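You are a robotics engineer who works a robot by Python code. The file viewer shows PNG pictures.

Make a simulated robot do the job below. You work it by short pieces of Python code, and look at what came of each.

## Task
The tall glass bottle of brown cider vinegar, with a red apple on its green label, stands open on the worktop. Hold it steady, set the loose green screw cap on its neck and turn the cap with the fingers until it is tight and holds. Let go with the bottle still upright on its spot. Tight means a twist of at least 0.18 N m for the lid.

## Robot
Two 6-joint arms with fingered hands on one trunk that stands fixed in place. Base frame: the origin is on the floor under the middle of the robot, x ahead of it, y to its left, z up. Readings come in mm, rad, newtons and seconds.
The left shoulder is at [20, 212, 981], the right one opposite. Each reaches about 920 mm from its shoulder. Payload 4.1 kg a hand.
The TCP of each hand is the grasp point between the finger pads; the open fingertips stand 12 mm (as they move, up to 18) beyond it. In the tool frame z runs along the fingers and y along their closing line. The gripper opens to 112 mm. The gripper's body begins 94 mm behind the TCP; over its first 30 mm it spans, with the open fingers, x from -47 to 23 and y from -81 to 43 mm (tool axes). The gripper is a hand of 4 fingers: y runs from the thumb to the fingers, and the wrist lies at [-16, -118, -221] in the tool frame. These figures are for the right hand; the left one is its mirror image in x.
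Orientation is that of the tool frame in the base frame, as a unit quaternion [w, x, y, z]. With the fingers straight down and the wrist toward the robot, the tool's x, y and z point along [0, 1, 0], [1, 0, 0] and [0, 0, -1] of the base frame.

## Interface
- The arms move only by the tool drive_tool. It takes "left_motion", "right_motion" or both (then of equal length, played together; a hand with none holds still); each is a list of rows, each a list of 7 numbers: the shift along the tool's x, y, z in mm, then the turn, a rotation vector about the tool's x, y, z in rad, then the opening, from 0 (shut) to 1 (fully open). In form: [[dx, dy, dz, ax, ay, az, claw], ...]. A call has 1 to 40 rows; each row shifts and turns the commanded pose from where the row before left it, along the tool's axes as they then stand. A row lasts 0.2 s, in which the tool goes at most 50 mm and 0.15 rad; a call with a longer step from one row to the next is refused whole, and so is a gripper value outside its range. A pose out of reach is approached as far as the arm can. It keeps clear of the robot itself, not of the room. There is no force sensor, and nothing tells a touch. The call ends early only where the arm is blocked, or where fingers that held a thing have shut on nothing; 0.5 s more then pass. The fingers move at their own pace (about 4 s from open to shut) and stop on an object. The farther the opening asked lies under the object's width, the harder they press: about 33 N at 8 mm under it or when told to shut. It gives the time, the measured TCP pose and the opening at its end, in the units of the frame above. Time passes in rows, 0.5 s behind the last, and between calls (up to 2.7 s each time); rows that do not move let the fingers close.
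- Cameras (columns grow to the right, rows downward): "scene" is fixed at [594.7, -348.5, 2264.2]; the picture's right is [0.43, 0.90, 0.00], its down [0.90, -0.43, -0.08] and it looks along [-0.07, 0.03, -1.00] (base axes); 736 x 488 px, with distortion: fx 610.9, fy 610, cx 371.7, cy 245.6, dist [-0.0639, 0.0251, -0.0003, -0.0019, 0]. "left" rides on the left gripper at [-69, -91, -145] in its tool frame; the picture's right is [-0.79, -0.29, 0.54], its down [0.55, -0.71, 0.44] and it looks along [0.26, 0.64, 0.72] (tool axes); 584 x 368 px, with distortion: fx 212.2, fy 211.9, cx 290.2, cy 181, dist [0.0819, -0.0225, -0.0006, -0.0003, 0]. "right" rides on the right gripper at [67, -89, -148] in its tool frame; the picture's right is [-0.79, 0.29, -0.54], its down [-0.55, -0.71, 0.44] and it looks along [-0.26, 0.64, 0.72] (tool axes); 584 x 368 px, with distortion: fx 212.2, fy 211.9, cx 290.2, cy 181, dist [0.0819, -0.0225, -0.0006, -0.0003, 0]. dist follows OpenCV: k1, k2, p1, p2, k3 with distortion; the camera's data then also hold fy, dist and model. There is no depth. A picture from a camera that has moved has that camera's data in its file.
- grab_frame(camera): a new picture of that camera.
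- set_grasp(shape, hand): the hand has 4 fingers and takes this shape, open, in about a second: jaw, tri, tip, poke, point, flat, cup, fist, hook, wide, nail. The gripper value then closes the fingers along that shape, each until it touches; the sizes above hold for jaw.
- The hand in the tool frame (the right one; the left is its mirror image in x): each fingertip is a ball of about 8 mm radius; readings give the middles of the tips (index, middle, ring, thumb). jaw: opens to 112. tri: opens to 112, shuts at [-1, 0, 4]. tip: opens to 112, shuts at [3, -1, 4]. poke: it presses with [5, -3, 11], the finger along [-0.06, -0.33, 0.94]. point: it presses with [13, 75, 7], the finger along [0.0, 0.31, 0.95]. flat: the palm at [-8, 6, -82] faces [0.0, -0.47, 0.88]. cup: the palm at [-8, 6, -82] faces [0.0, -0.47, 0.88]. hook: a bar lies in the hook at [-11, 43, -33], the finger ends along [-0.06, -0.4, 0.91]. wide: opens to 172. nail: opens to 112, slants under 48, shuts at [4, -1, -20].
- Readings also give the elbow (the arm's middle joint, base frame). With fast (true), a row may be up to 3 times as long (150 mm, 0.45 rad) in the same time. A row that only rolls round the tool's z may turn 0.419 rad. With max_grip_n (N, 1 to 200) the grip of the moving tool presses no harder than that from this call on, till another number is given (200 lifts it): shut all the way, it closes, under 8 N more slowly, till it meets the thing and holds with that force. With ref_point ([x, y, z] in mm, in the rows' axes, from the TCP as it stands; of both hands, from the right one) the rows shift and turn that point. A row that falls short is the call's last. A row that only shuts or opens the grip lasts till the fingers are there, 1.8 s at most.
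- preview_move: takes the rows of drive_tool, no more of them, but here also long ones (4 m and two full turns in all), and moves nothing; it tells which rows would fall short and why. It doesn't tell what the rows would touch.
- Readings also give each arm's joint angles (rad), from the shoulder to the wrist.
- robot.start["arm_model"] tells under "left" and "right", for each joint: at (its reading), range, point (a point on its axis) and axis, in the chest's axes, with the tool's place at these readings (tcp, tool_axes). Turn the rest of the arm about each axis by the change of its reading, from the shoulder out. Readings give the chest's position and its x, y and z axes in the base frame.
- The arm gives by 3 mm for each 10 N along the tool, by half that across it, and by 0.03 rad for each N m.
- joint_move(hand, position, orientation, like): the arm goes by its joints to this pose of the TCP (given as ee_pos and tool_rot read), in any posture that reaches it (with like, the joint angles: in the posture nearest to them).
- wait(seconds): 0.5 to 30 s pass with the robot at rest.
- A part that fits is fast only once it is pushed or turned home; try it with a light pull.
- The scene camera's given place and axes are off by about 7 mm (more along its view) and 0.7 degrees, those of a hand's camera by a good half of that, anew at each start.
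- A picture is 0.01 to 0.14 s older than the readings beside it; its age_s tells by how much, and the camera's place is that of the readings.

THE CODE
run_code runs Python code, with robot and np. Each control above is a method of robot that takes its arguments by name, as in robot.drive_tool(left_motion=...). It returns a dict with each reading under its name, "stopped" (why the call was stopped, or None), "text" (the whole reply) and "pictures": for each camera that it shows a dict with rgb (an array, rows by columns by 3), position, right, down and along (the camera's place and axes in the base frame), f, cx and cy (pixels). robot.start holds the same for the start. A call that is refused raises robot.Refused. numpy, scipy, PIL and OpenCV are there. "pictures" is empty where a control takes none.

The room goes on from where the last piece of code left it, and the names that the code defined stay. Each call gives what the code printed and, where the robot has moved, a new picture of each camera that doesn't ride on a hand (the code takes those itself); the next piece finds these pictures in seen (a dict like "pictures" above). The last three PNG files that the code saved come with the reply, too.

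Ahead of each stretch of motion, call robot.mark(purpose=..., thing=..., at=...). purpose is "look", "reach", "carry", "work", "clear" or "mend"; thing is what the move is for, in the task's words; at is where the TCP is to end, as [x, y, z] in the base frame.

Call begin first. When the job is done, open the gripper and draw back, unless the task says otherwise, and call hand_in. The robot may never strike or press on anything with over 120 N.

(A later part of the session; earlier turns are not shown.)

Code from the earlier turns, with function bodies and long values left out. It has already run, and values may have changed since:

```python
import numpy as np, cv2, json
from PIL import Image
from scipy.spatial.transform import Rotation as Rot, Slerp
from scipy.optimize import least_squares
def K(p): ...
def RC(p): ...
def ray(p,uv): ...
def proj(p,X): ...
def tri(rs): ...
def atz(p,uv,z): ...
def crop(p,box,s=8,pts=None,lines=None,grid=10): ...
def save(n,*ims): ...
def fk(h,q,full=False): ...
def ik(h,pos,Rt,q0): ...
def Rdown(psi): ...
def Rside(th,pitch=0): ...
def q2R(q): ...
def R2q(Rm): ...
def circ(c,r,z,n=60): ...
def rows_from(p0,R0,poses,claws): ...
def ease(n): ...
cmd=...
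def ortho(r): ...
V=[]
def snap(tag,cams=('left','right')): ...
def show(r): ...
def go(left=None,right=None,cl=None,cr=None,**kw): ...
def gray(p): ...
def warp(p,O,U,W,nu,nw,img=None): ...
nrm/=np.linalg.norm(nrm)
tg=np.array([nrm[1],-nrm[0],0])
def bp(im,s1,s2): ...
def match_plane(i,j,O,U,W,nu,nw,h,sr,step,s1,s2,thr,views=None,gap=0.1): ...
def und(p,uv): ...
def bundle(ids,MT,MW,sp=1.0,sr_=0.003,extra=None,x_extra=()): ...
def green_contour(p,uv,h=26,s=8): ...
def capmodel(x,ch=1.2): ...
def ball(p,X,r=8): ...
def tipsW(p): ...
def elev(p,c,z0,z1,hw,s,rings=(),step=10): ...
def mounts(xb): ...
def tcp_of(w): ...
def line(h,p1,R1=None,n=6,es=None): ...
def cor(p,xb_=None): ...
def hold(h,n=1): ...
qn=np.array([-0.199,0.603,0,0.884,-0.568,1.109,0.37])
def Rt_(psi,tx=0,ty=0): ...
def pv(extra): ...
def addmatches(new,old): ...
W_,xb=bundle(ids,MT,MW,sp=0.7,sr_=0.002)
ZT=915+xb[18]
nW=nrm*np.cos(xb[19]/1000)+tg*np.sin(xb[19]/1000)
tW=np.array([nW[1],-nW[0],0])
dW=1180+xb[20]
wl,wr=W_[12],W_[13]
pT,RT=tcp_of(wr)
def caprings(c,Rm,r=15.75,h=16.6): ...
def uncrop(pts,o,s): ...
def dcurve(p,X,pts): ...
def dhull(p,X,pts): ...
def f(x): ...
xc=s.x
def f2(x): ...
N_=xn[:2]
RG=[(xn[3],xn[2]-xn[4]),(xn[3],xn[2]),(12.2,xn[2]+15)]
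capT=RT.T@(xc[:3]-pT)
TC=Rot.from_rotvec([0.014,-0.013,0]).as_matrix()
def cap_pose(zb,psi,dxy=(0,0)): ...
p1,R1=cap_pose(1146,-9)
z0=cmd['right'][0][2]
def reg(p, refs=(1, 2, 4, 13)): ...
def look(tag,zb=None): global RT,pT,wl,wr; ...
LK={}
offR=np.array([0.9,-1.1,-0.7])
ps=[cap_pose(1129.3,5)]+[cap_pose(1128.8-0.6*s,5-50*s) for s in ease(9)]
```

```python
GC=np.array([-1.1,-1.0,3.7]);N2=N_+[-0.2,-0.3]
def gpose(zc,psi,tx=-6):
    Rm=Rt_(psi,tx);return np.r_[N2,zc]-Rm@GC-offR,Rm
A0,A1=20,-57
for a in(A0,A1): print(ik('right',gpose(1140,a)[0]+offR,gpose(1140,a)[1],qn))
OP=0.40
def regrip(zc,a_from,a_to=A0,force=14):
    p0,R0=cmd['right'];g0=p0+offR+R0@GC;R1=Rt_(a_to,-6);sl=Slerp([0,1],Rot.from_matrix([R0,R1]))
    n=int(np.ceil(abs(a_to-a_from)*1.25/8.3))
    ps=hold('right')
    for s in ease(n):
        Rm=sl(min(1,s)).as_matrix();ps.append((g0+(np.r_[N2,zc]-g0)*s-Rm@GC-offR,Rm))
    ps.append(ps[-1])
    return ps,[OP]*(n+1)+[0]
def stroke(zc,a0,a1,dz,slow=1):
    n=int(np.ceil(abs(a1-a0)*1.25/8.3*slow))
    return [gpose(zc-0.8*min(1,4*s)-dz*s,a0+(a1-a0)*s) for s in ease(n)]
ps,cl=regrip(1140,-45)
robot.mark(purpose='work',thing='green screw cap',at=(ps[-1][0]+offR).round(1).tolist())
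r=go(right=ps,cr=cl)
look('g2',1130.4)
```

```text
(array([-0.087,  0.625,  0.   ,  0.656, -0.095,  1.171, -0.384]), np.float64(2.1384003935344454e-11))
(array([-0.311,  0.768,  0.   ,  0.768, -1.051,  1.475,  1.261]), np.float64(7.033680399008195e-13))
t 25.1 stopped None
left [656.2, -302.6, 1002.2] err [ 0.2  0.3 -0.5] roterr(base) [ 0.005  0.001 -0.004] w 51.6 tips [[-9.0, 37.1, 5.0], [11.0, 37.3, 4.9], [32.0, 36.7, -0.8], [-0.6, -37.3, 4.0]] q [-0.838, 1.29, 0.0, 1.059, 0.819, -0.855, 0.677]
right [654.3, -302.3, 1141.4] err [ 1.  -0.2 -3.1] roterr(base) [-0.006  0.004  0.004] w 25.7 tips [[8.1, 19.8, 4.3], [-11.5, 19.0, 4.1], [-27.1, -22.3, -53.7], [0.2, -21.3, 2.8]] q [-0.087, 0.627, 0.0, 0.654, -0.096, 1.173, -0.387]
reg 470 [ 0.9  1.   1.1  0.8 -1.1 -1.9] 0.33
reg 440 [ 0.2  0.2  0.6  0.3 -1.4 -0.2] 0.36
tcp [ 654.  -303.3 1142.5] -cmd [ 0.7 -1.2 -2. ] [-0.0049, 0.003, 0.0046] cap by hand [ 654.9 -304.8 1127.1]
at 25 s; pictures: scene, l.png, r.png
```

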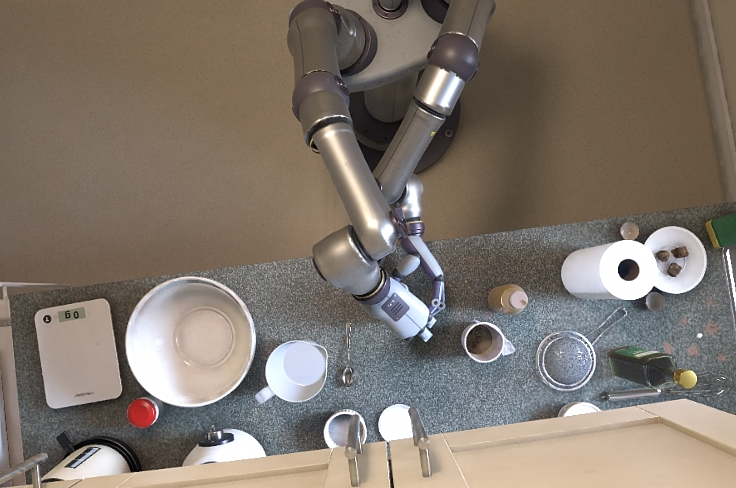

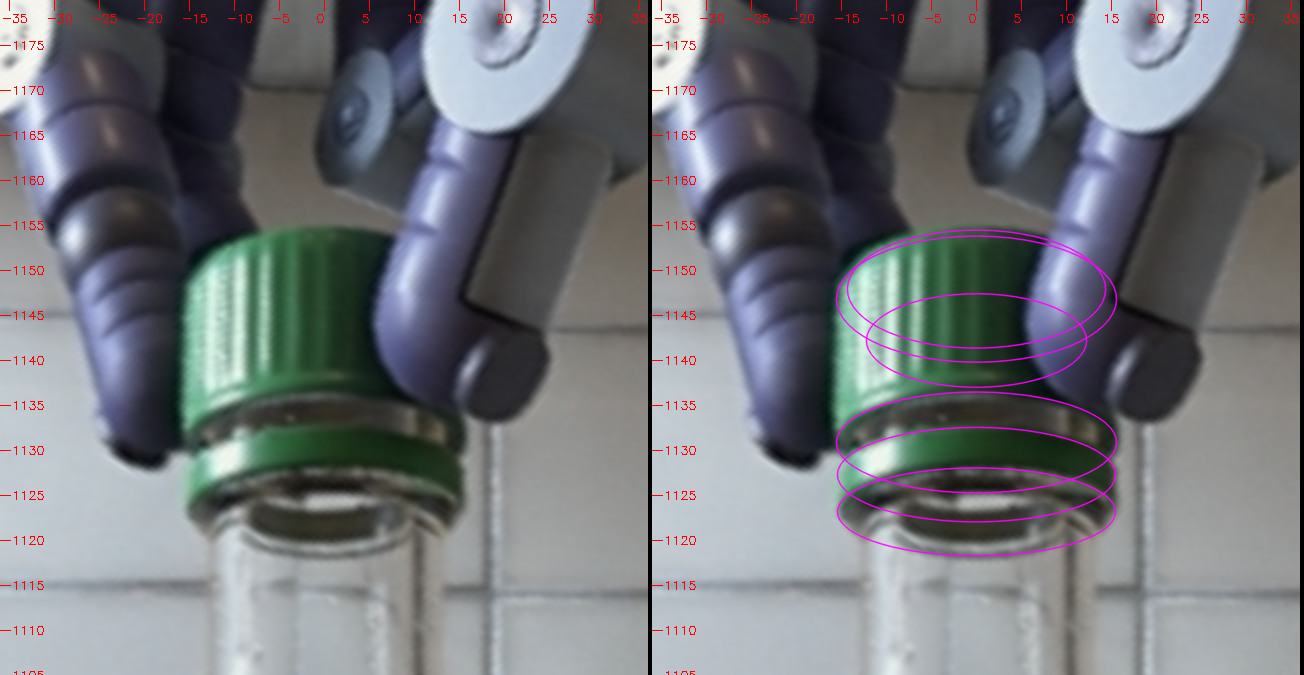

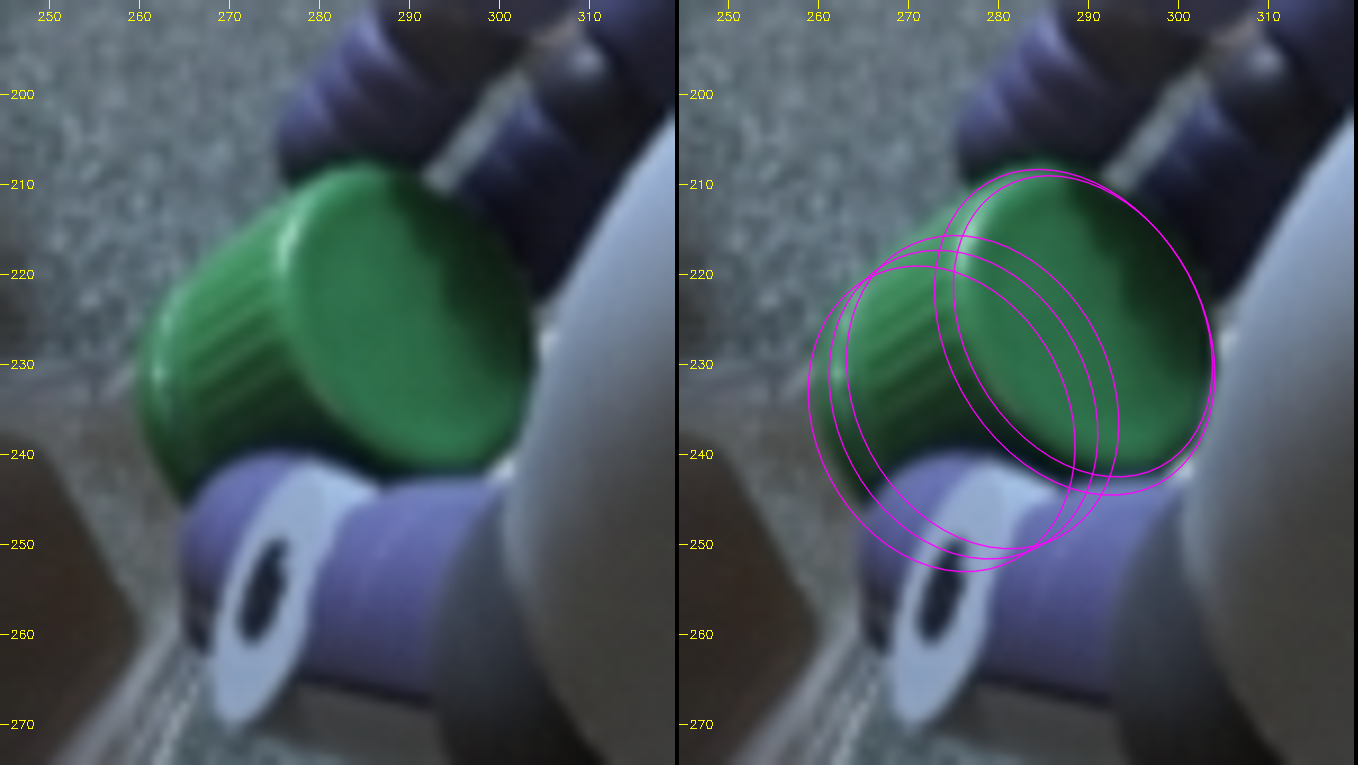

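```python
def unwrap(p,c,r,z0,z1,half,s=12,da=0.25):
    d=p['position'][:2]-c;a0=np.arctan2(d[1],d[0]);a=a0+np.radians(np.arange(-half,half,da));z=np.arange(z1,z0,-1/s)
    A,Z=np.meshgrid(a,z);X=np.stack([c[0]+r*np.cos(A),c[1]+r*np.sin(A),Z],-1).reshape(-1,3)
    u=proj(p,X).reshape(*A.shape,2).astype(np.float32);return cv2.remap(p['rgb'],u[...,0],u[...,1],cv2.INTER_CUBIC)
def gap(tag):
    im=unwrap(LK[tag][0],N_,15.45,1120,1136,14,20).astype(float).mean(1);g=im[:,1]-0.5*(im[:,0]+im[:,2]);z=np.arange(1136,1120,-1/20)
    dg=np.gradient(cv2.GaussianBlur(g[:,None],(0,0),4)[:,0]);pick=lambda lo,hi,sg:z[np.argmax(np.where((z>lo)&(z<hi),sg*dg,-9))]
    return tag,round(pick(1127,1133,-1),2),round(pick(1125,1128.5,1),2),round(pick(1121,1124.5,-1),2)
def strip(tags): Image.fromarray(np.vstack([unwrap(LK[t][0],N_,15.45,1120,1148,80,7,0.15) for t in tags])).save('u.png')
r=go(right=stroke(1140,A0,A1,0.7),cr=0)
look('s2',1129.7)
for t in('set','s1','g2','s2'): print(gap(t))
strip(['set','s1','g2','s2'])
```

```text
t 28.0 stopped None
left [656.1, -303.2, 1002.3] err [ 0.1 -0.3 -0.4] roterr(base) [ 0.006  0.    -0.01 ] w 51.4 tips [[-9.1, 36.5, 5.7], [11.0, 37.3, 4.9], [32.0, 36.7, -0.8], [-0.1, -37.9, 3.2]] q [-0.838, 1.29, 0.0, 1.056, 0.819, -0.855, 0.675]
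right [654.2, -303.1, 1141.8] err [-0.1  0.2 -1.2] roterr(base) [ 0.    -0.     0.003] w 25.0 tips [[8.1, 19.8, 4.3], [-11.5, 19.0, 4.1], [-28.1, -23.5, -62.9], [0.2, -21.3, 2.8]] q [-0.311, 0.759, 0.0, 0.794, -1.051, 1.464, 1.272]
reg 486 [-0.9 -0.4 -0.1 -0.7 -3.  -0.5] 0.25
reg 437 [-0.9 -0.4  0.2 -2.2 -2.1  1.2] 0.35
tcp [ 654.8 -305.2 1142. ] -cmd [ 0.5 -2.  -1. ] [0.0008, -0.001, 0.0042] cap by hand [ 653.8 -306.5 1126.6]
('set', np.float64(1131.15), np.float64(1127.05), np.float64(1123.15))
('s1', np.float64(1130.65), np.float64(1127.25), np.float64(1123.35))
('g2', np.float64(1130.5), np.float64(1127.0), np.float64(1123.05))
('s2', np.float64(1129.35), np.float64(1126.75), np.float64(1122.85))
at 28 s; pictures: scene, l.png, r.png, u.png
```

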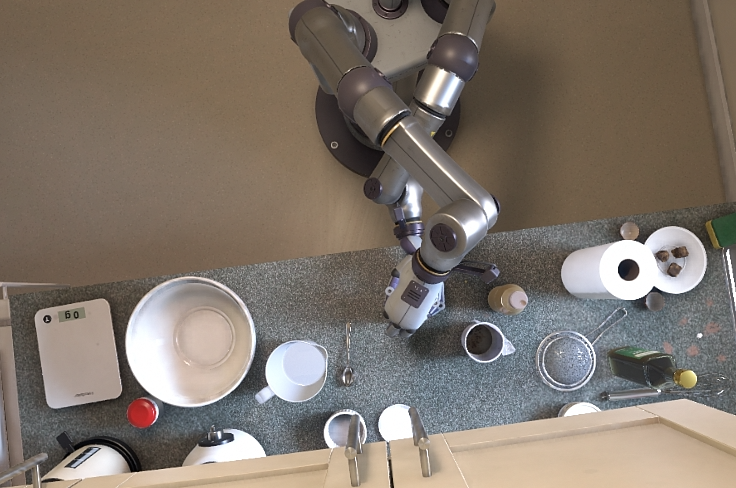

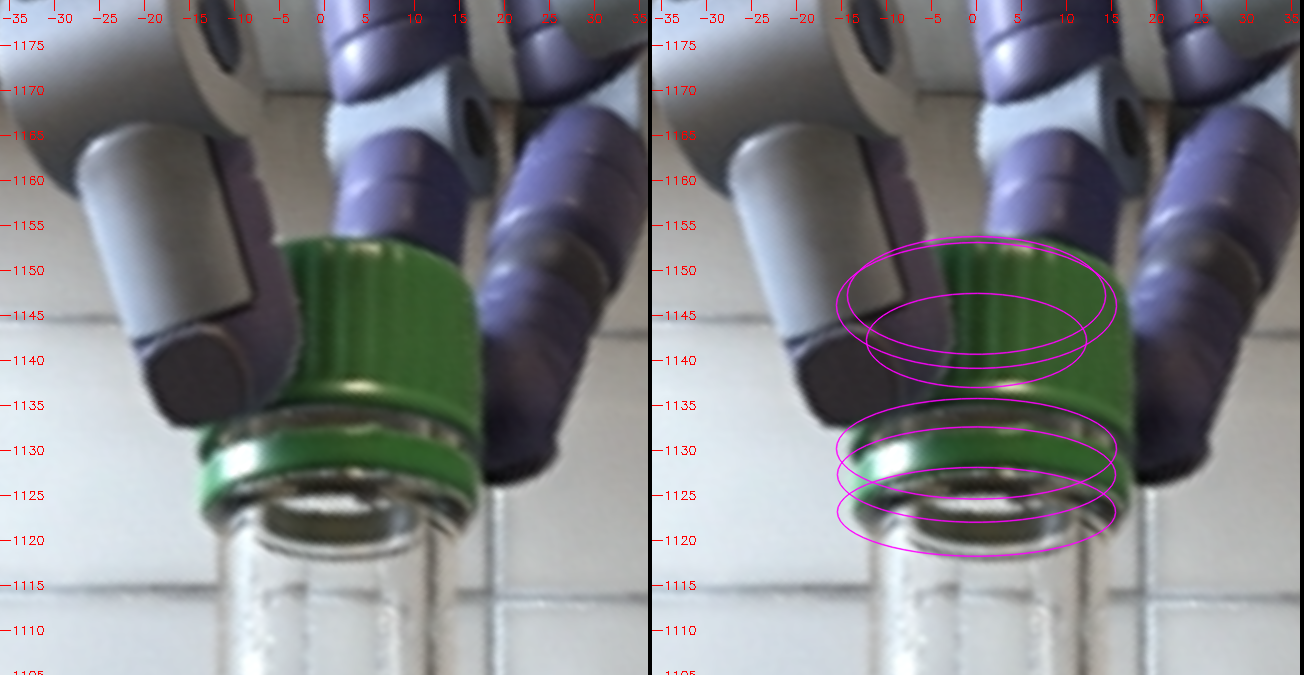

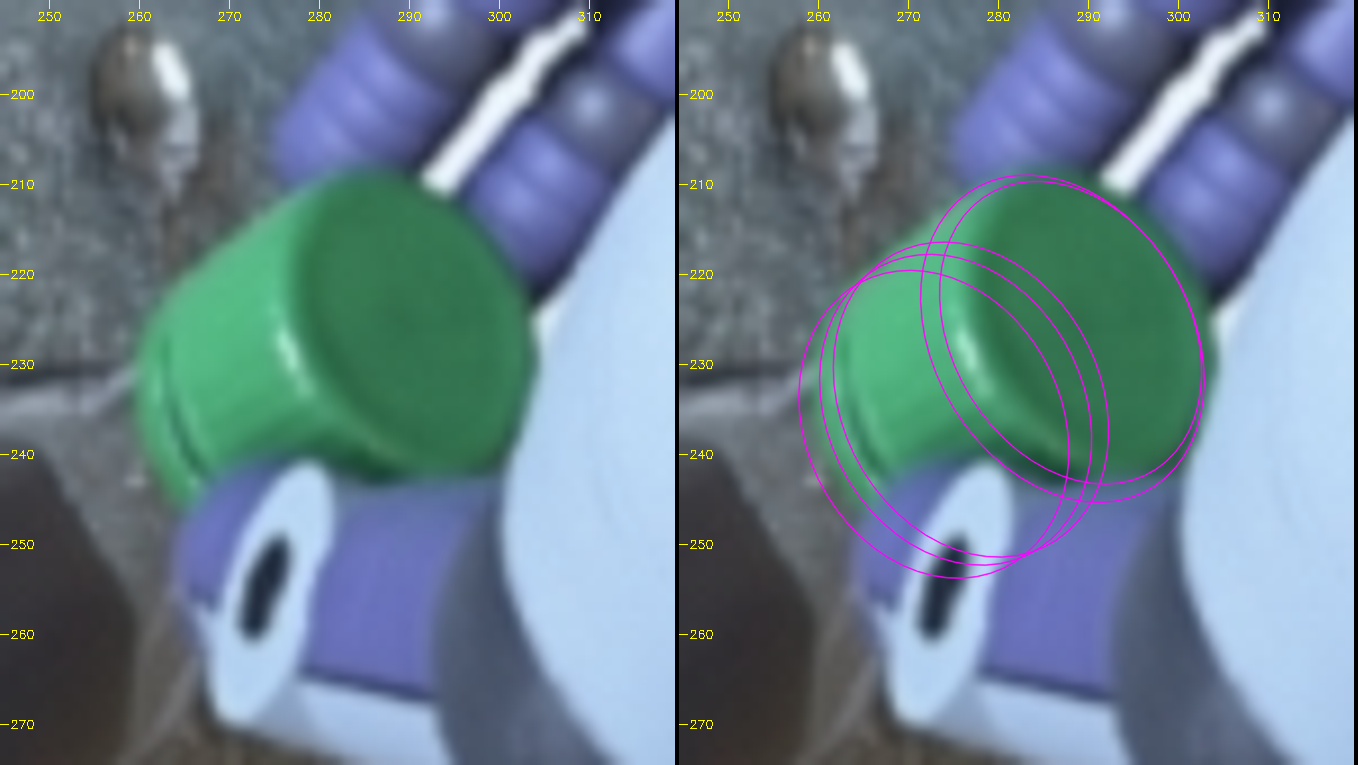

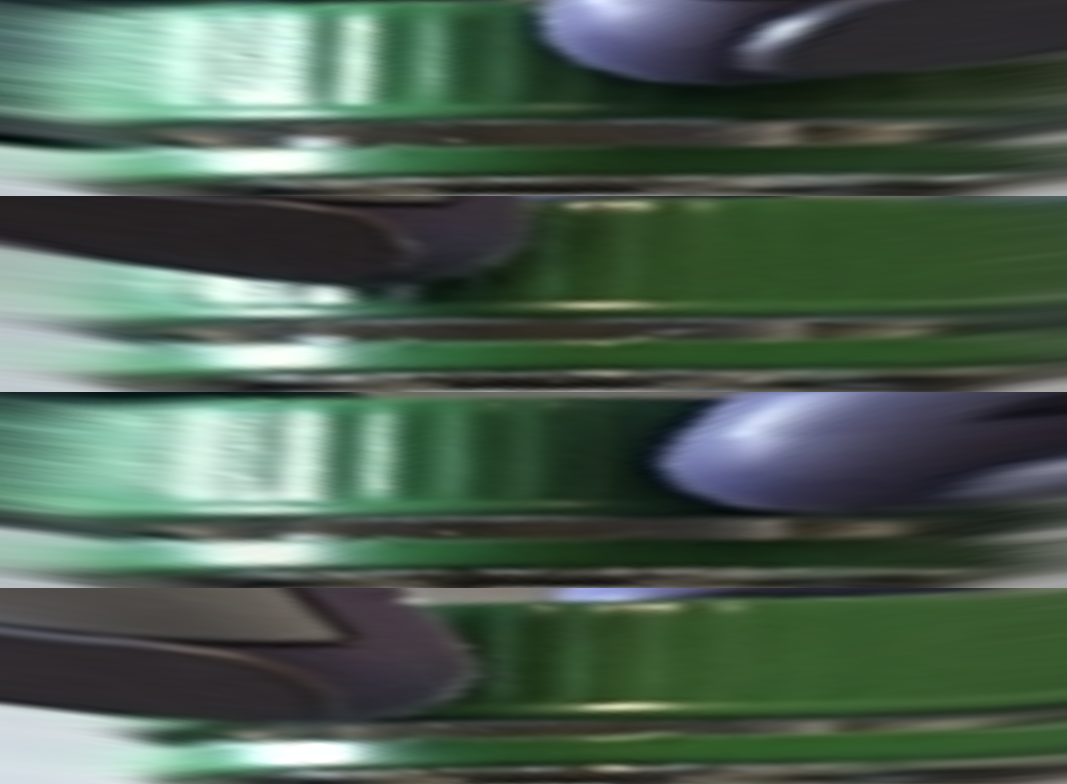

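```python
GC=np.array([-0.85,-0.3,3.7]);offR=np.array([0.6,-1.6,-1.8]);N2=N_+[0.1,0.0]
ps,cl=regrip(1139.3,A1);sk=stroke(1139.3,A0,A1,0.85)
r=go(right=ps,cr=cl)
look('g3',1129.5)
r=go(right=sk,cr=0)
look('s3',1128.7)
for t in('s2','g3','s3'): print(gap(t))
strip(['s2','g3','s3'])
```

```text
t 33.7 stopped None
left [656.3, -302.7, 1002.1] err [ 0.3  0.2 -0.6] roterr(base) [ 0.004  0.001 -0.01 ] w 51.8 tips [[-9.1, 36.5, 5.7], [10.7, 36.9, 3.9], [32.0, 36.7, -0.8], [0.0, -36.6, 2.7]] q [-0.838, 1.29, 0.0, 1.058, 0.817, -0.855, 0.679]
right [653.5, -301.3, 1143.5] err [ 0.2  0.5 -1.3] roterr(base) [-0.005 -0.001 -0.001] w 24.1 tips [[8.8, 18.9, 4.2], [-11.0, 19.5, 5.4], [-27.7, -23.4, -52.8], [0.2, -21.3, 2.8]] q [-0.091, 0.623, 0.0, 0.663, -0.101, 1.166, -0.382]
reg 474 [ 0.9  0.7  0.2  0.2 -1.3 -2. ] 0.34
reg 440 [ 0.3 -0.   0.9 -0.2 -3.1  0.9] 0.28
tcp [ 654.  -302.2 1144.1] -cmd [ 0.7 -0.5 -0.7] [-0.0054, -0.0006, 0.0016] cap by hand [ 655.1 -303.7 1128.7]
t 36.6 stopped None
left [655.8, -303.0, 1002.5] err [-0.2 -0.1 -0.2] roterr(base) [ 0.004  0.001 -0.01 ] w 51.8 tips [[-9.1, 36.5, 5.7], [10.7, 36.9, 3.9], [31.8, 37.3, 1.2], [0.6, -37.7, 2.8]] q [-0.84, 1.29, 0.0, 1.059, 0.819, -0.857, 0.677]
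right [655.5, -301.9, 1142.3] err [ 1.2  0.1 -0.9] roterr(base) [0.006 0.002 0.005] w 24.2 tips [[8.8, 18.9, 4.2], [-11.0, 19.5, 5.4], [-27.1, -23.6, -63.2], [1.3, -20.5, 3.0]] q [-0.314, 0.763, 0.0, 0.777, -1.045, 1.473, 1.262]
reg 490 [ 1.6 -1.6 -0.3  2.  -0.5 -0.4] 0.26
reg 431 [ 0.4  0.4  0.9 -0.6 -2.7  0.8] 0.37
tcp [ 654.3 -303.7 1143.2] -cmd [-0.  -1.7  0. ] [0.0052, 0.0016, 0.0051] cap by hand [ 653.2 -305.  1127.8]
('s2', np.float64(1129.35), np.float64(1126.75), np.float64(1122.85))
('g3', np.float64(1129.6), np.float64(1126.9), np.float64(1122.75))
('s3', np.float64(1129.15), np.float64(1127.3), np.float64(1123.4))
at 37 s; pictures: scene, l.png, r.png, u.png
```

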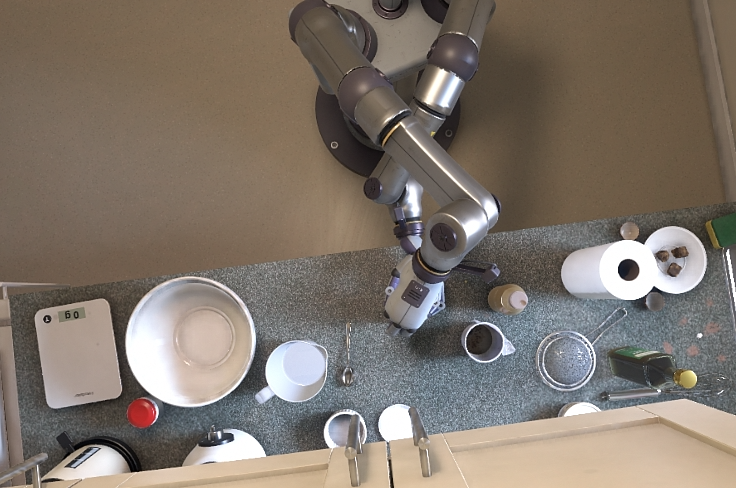

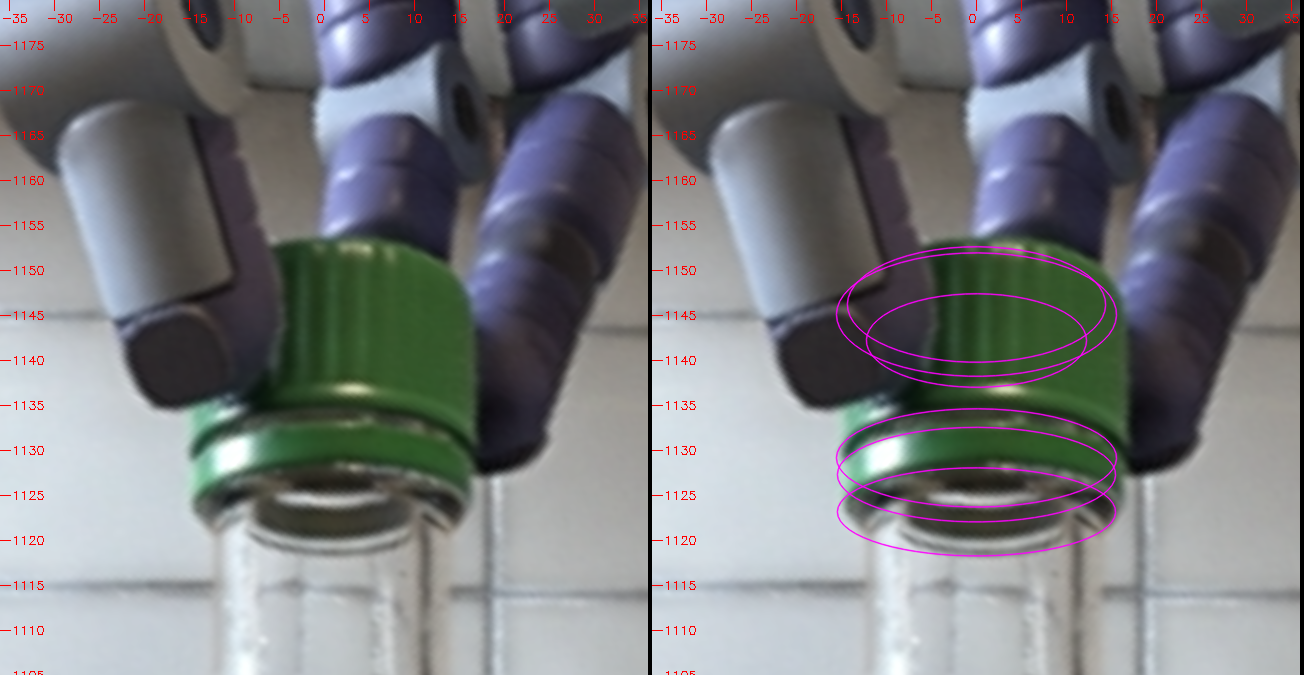

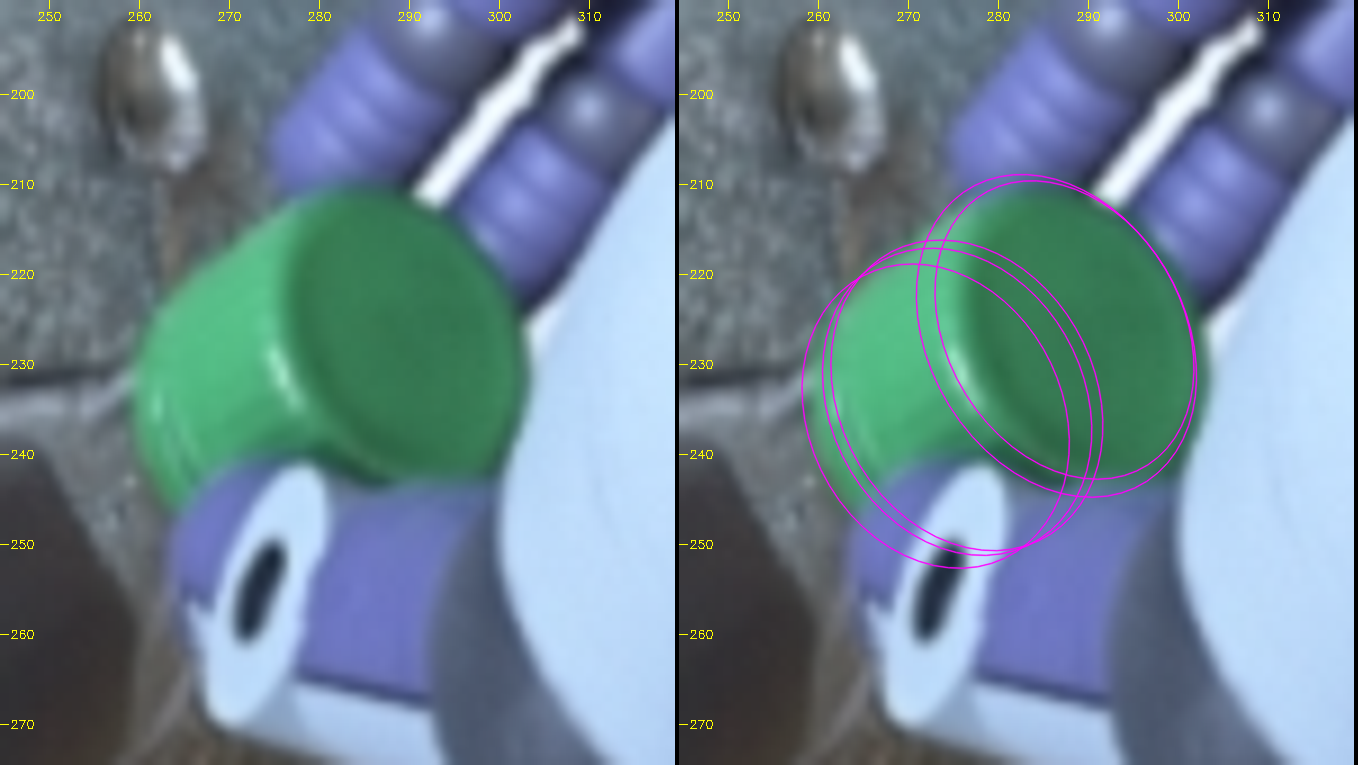

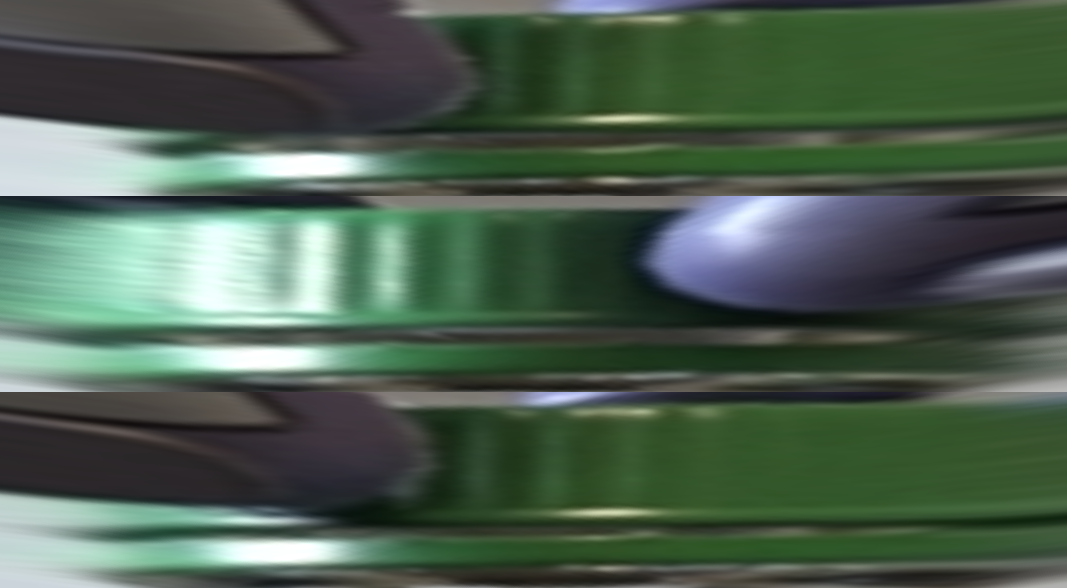

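```python
offR=np.array([0.5,-1.3,-1.2])
ps,cl=regrip(1138.7,A1);sk=stroke(1138.7,A0,A1,0.85)
r=go(right=ps,cr=cl,max_grip_n=22)
look('g4',1128.7)
r=go(right=sk,cr=0)
look('s4',1127.9)
for t in('s3','g4','s4'): print(gap(t))
def cmp(tags):
    save('r.png',*[crop(LK[t][1],(250,190,315,275),8) for t in tags])
    save('l.png',*[elev(LK[t][0],N_,1110,1170,30,9,step=5) for t in tags])
    save('u.png',*[elev(LK[t][0],N_,870,1160,45,3.3) for t in ['hover']+tags])
cmp(['s3','g4','s4'])
```

```text
t 42.3 stopped None
left [656.0, -302.9, 1002.3] err [ 0.   0.  -0.4] roterr(base) [ 0.004 -0.001 -0.005] w 51.8 tips [[-9.1, 36.5, 5.7], [10.7, 36.9, 3.9], [31.8, 37.3, 1.2], [0.1, -36.6, 3.0]] q [-0.838, 1.29, 0.0, 1.058, 0.819, -0.855, 0.677]
right [653.9, -301.9, 1144.0] err [0.5 0.2 0.4] roterr(base) [ 0.001 -0.003  0.001] w 22.1 tips [[7.5, 19.1, 5.4], [-11.0, 19.5, 5.4], [-27.3, -23.5, -54.1], [-0.2, -20.6, 3.1]] q [-0.089, 0.616, 0.0, 0.674, -0.096, 1.157, -0.384]
reg 470 [ 0.6  0.3  0.8  0.7 -2.3 -1.5] 0.32
reg 438 [ 0.3  0.3  0.9 -0.6 -2.9  0.8] 0.31
tcp [ 653.6 -302.7 1143.7] -cmd [ 0.2 -0.6  0.1] [-0.0025, -0.0017, 0.0018] cap by hand [ 654.7 -304.1 1128.3]
t 45.2 stopped None
left [654.3, -304.0, 1004.0] err [-1.7 -1.1  1.3] roterr(base) [ 0.004 -0.005 -0.01 ] w 51.6 tips [[-8.9, 35.7, 3.8], [10.7, 36.9, 3.9], [32.4, 38.3, -0.2], [1.5, -37.9, 2.9]] q [-0.84, 1.29, 0.0, 1.063, 0.81, -0.859, 0.686]
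right [654.8, -301.6, 1144.1] err [0.4 0.7 2.1] roterr(base) [-0.002 -0.     0.015] w 21.3 tips [[6.9, 16.0, 3.8], [-11.0, 19.5, 5.4], [-28.2, -24.3, -62.6], [-5.1, -21.3, 2.6]] q [-0.314, 0.756, 0.0, 0.799, -1.052, 1.459, 1.269]
reg 485 [-0.1 -0.1 -0.2  1.4 -1.   0.6] 0.27
reg 413 [-1.1  2.  -0.9 -0.8 -0.3  1. ] 0.63
tcp [ 654.8 -304.  1142.9] -cmd [ 0.4 -1.7  0.9] [-0.0028, -0.001, 0.0132] cap by hand [ 653.8 -305.4 1127.5]
('s3', np.float64(1129.15), np.float64(1127.3), np.float64(1123.4))
('g4', np.float64(1128.9), np.float64(1127.0), np.float64(1122.9))
('s4', np.float64(1129.5), np.float64(1127.85), np.float64(1123.9))
at 45 s; pictures: scene, r.png, l.png, u.png
```

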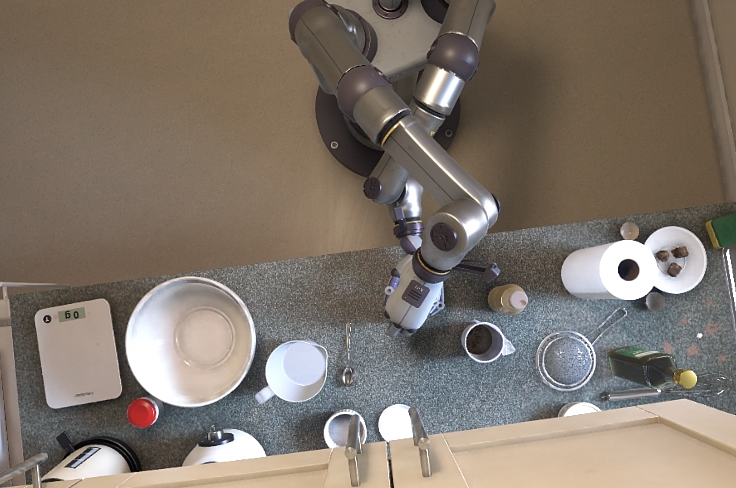

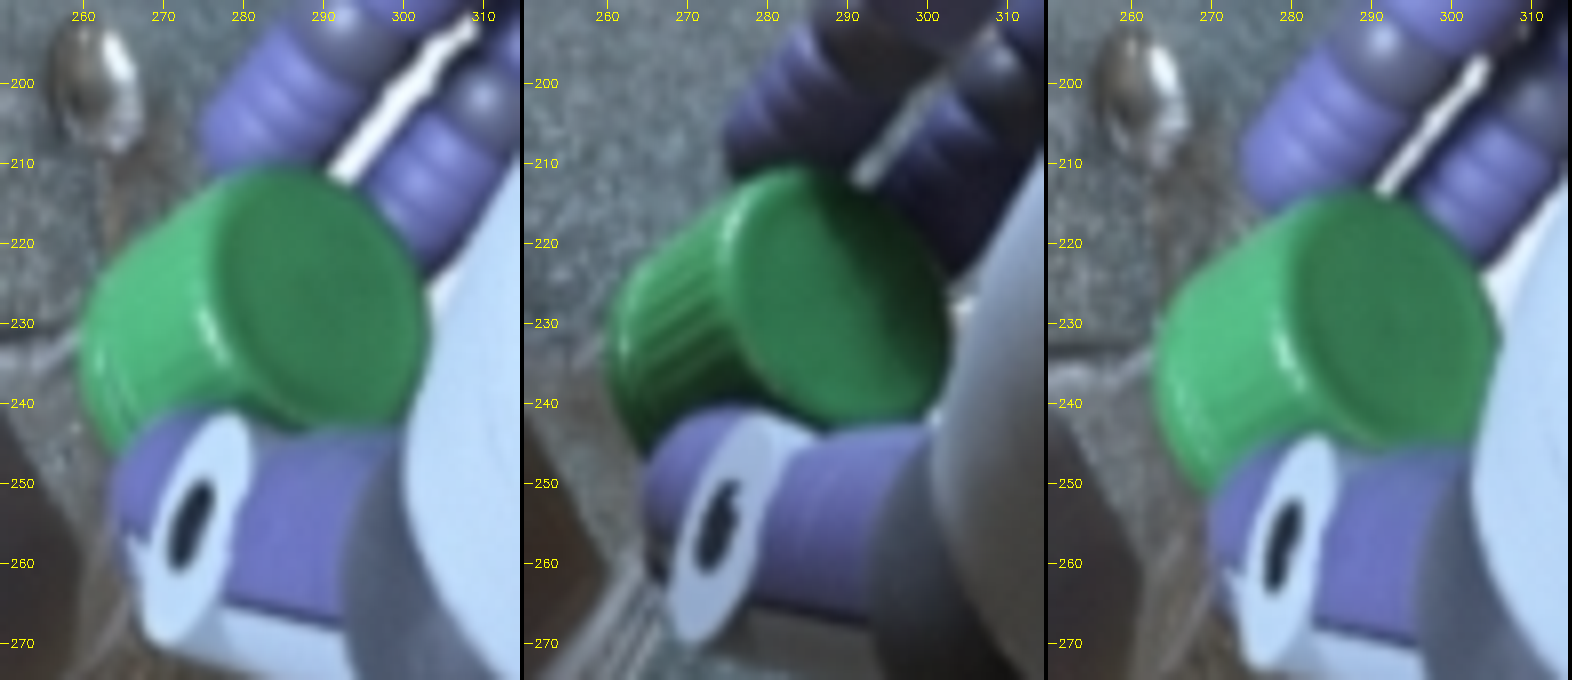

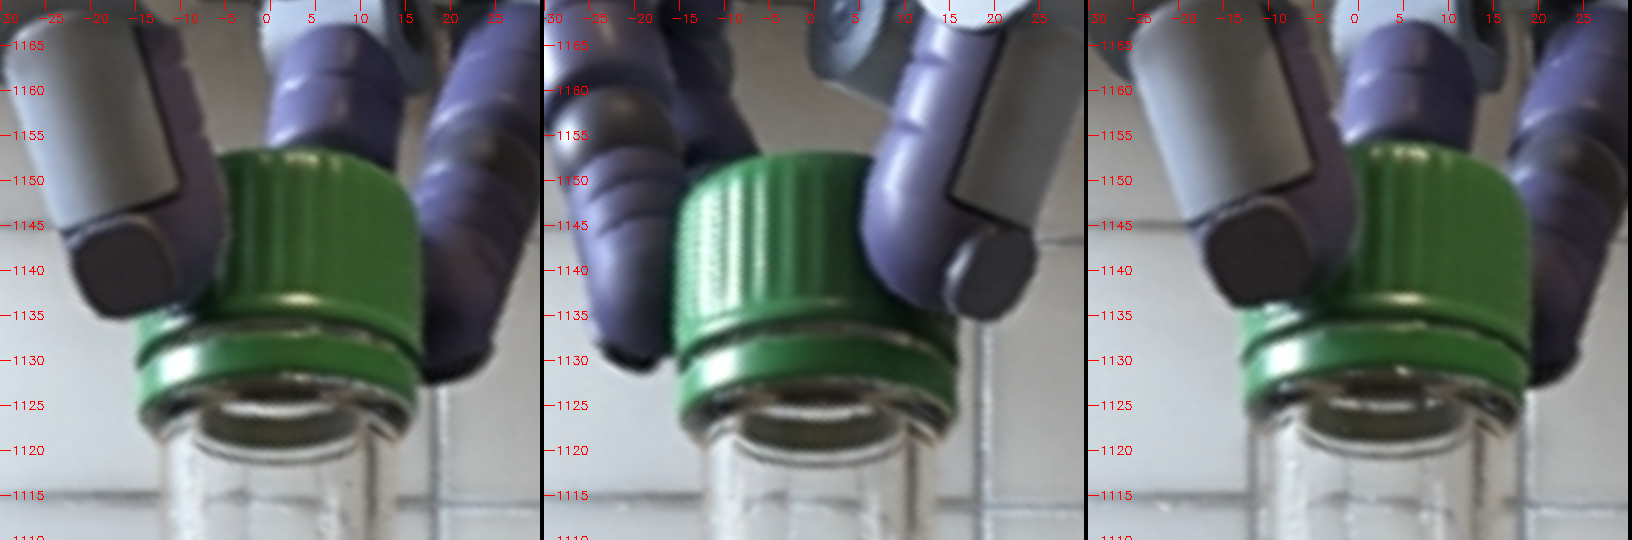

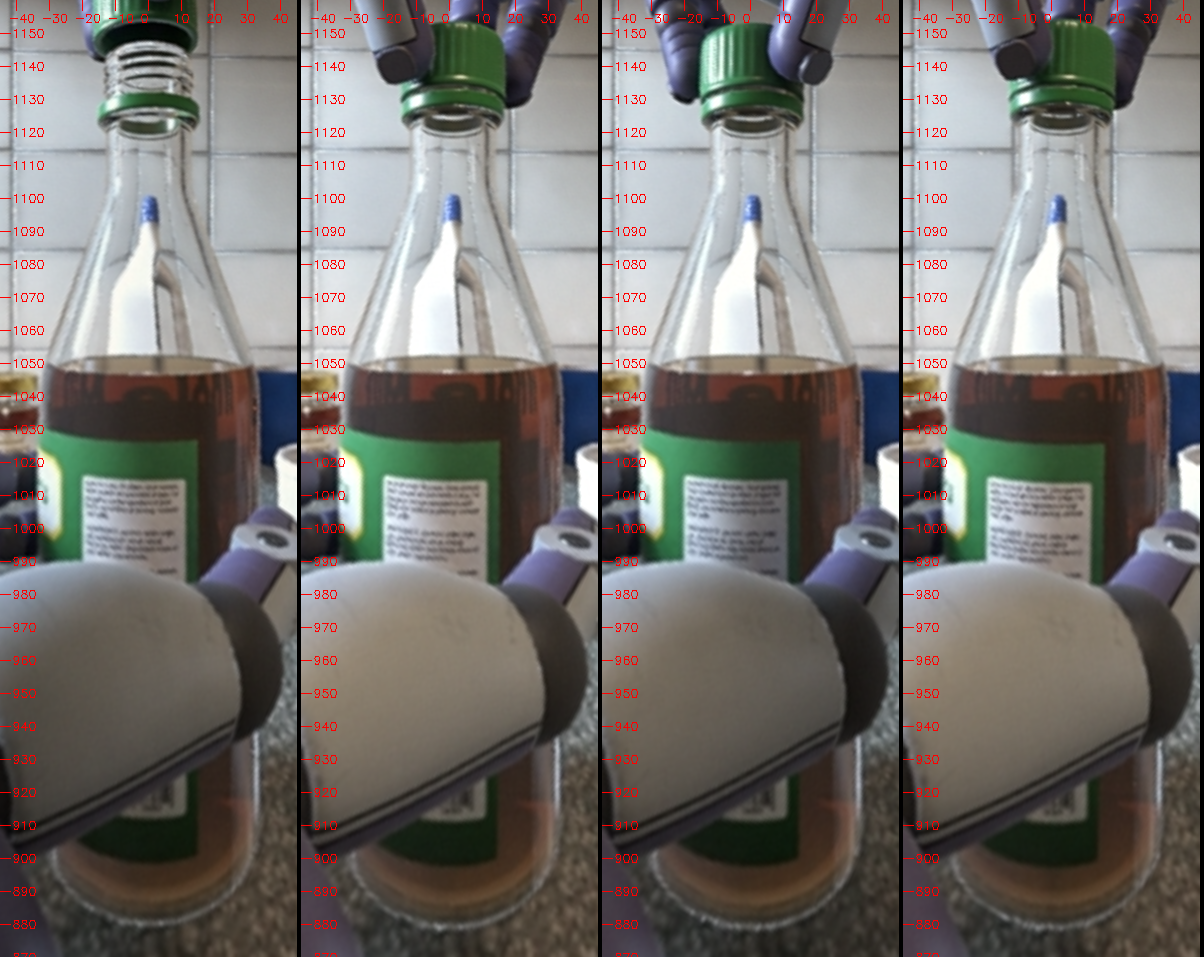

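```python
def prof(tag,dx):
    w=LK[tag][0];d=np.r_[N_-w['position'][:2]];d/=np.linalg.norm(d);c=N_+dx*np.array([d[1],-d[0]])
    im=unwrap(w,c,15.45,1116,1152,12,20).astype(float).mean(1);return im
zz=np.arange(1152,1116,-1/20)
def edge(g,lo,hi,sg):
    dg=sg*np.gradient(cv2.GaussianBlur(g[:,None],(0,0),4)[:,0]);dg=np.where((zz>lo)&(zz<hi),dg,0);w=np.maximum(dg-0.5*dg.max(),0);return (w*zz).sum()/w.sum()
for t,dx in[('set',.3),('s1',.7),('g2',0),('s2',1.6),('g3',0),('s3',1),('g4',.5),('s4',2.8)]:
    im=prof(t,dx);g=(im[:,1]-0.5*(im[:,0]+im[:,2]));gn=g/(im[:,1]+10)
    top=edge(gn,1142,1151,1);rb=edge(g,1121,1125.5,-1);cb=edge(g,1128,1133,-1)
    print(t,'top-ringbottom %.2f capbottom-ringbottom %.2f'%(top-rb,cb-rb))
def uw(t,dx):
    w=LK[t][0];d=np.r_[N_-w['position'][:2]];d/=np.linalg.norm(d);c=N_+dx*np.array([d[1],-d[0]])
    return unwrap(w,c,15.6,1120,1148,75,10,0.13)
Image.fromarray(np.vstack([uw('s2',1.6),uw('s3',1),uw('s4',2.8)])).save('u.png')
for t in('s2','s3','g4','s4'):
    p,Rm=tcp_of(LK[t][0]);print(t,p.round(1),Rot.from_matrix(Rm@cmd['left'][1].T).as_rotvec().round(4).tolist())
```

```text
set top-ringbottom 24.96 capbottom-ringbottom 7.88
s1 top-ringbottom 24.47 capbottom-ringbottom 7.22
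g2 top-ringbottom 24.02 capbottom-ringbottom 7.42
s2 top-ringbottom 23.13 capbottom-ringbottom 6.31
g3 top-ringbottom 23.31 capbottom-ringbottom 6.84
s3 top-ringbottom 22.69 capbottom-ringbottom 5.69
g4 top-ringbottom 22.56 capbottom-ringbottom 5.95
s4 top-ringbottom 22.91 capbottom-ringbottom 5.37
s2 [ 655.7 -303.3 1002.2] [0.0068, -0.0009, -0.0061]
s3 [ 655.5 -303.  1002.5] [0.0047, 0.0003, -0.006]
g4 [ 655.7 -303.1 1002.3] [0.0049, 0.0004, -0.0055]
s4 [ 654.5 -303.4 1002.9] [0.0026, -0.0036, -0.0112]
at 45 s; pictures: u.png
```

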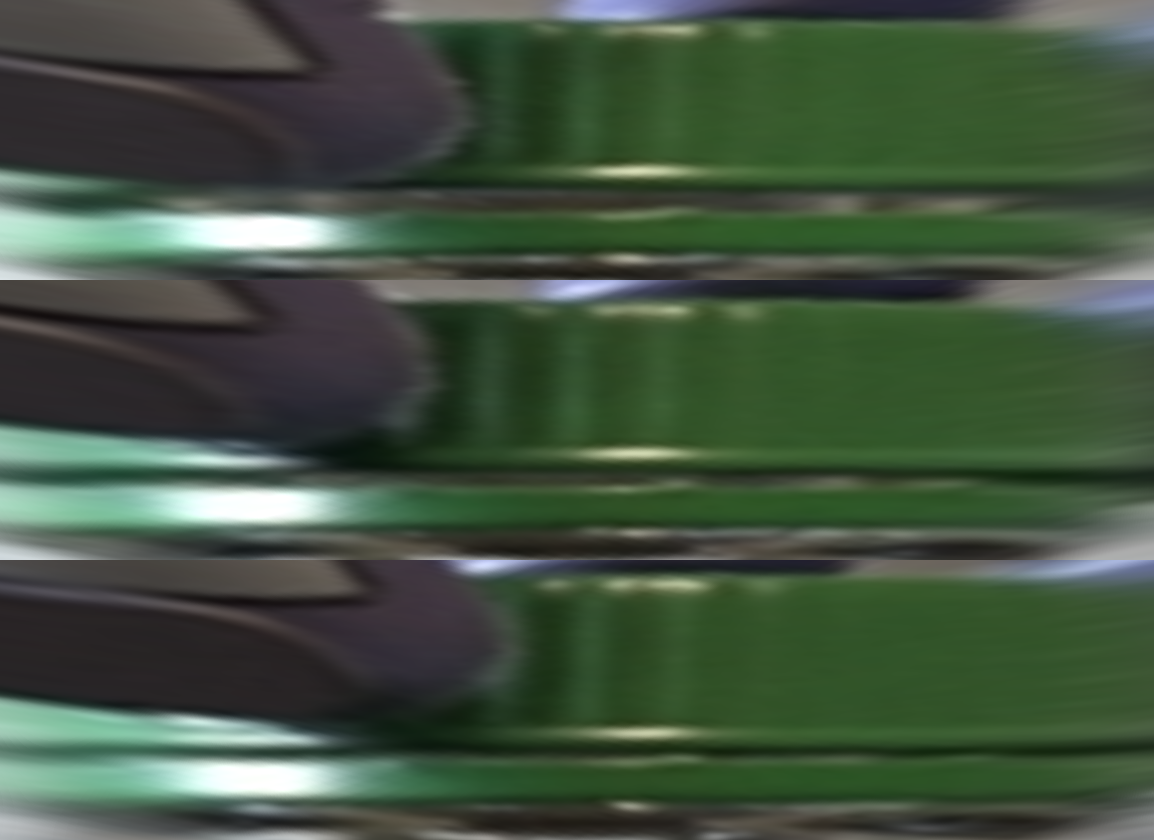

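```python
ps,cl=regrip(1138.2,A1,0);sk=stroke(1138.6,0,-40,0.1,slow=1.5)
robot.mark(purpose='work',thing='green screw cap',at=(sk[-1][0]+offR).round(1).tolist())
r=go(right=ps,cr=cl,max_grip_n=32)
look('g5',1128)
r=go(right=sk,cr=0)
look('s5',1127.9)
for t in('s4','g5','s5'):
    p,Rm=tcp_of(LK[t][0]);print(gap(t),p.round(1),Rot.from_matrix(Rm@cmd['left'][1].T).as_rotvec().round(4).tolist())
cmp(['s4','g5','s5'])
```

```text
t 50.5 stopped None
left [655.0, -302.3, 1002.7] err [-1.   0.6  0. ] roterr(base) [ 0.003  0.    -0.   ] w 51.4 tips [[-8.9, 35.7, 3.8], [10.7, 36.9, 3.9], [31.7, 36.7, 0.6], [0.2, -37.0, 2.7]] q [-0.84, 1.292, 0.0, 1.056, 0.822, -0.862, 0.677]
right [654.2, -301.9, 1143.0] err [ 0.5  0.1 -0.1] roterr(base) [-0.004  0.001  0.003] w 23.5 tips [[7.7, 19.2, 4.3], [-11.4, 18.1, 3.7], [-26.8, -23.6, -55.4], [0.0, -21.3, 2.6]] q [-0.169, 0.51, 0.0, 1.016, -0.469, 0.93, 0.175]
reg 522 [ 0.2  1.1  0.6  0.5  0.8 -1. ] 0.34
reg 422 [-1.5  0.4 -0.  -0.9 -2.6  2. ] 0.44
tcp [ 653.7 -302.7 1142.5] -cmd [-0.  -0.7 -0.6] [-0.0058, 0.0016, 0.0028] cap by hand [ 654.2 -304.5 1127.1]
t 53.1 stopped None
left [655.5, -302.7, 1004.0] err [-0.5  0.2  1.3] roterr(base) [-0.002 -0.001 -0.014] w 51.4 tips [[-9.2, 36.2, 5.3], [10.9, 37.2, 4.9], [31.9, 37.6, -0.1], [0.2, -37.0, 2.7]] q [-0.836, 1.288, 0.0, 1.063, 0.806, -0.852, 0.693]
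right [655.9, -301.1, 1141.5] err [ 1.6  1.  -1.1] roterr(base) [0.    0.001 0.015] w 18.9 tips [[7.4, 17.6, 3.7], [-9.9, 17.2, 4.4], [-28.0, -25.0, -63.3], [-6.4, -20.6, 2.0]] q [-0.281, 0.597, 0.0, 1.058, -0.99, 1.19, 1.101]
reg 567 [ 0.9 -0.5  0.8  2.9 -1.1  0.6] 0.25
reg 414 [-1.4  1.  -0.1 -0.2 -2.7  0.1] 0.6
tcp [ 654.8 -303.9 1142.4] -cmd [ 0.5 -1.8 -0.2] [-0.0004, -0.0004, 0.0156] cap by hand [ 654.1 -305.5 1127. ]
('s4', np.float64(1129.5), np.float64(1127.85), np.float64(1123.9)) [ 654.5 -303.4 1002.9] [0.0026, -0.0036, -0.0112]
('g5', np.float64(1128.85), np.float64(1127.15), np.float64(1123.4)) [ 655.4 -303.  1002.4] [0.0015, -0.0002, 0.0001]
('s5', np.float64(1128.5), np.float64(1126.9), np.float64(1123.05)) [ 655.7 -302.9 1002.3] [-0.0017, 0.0008, -0.0138]
at 53 s; pictures: scene, r.png, l.png, u.png
```

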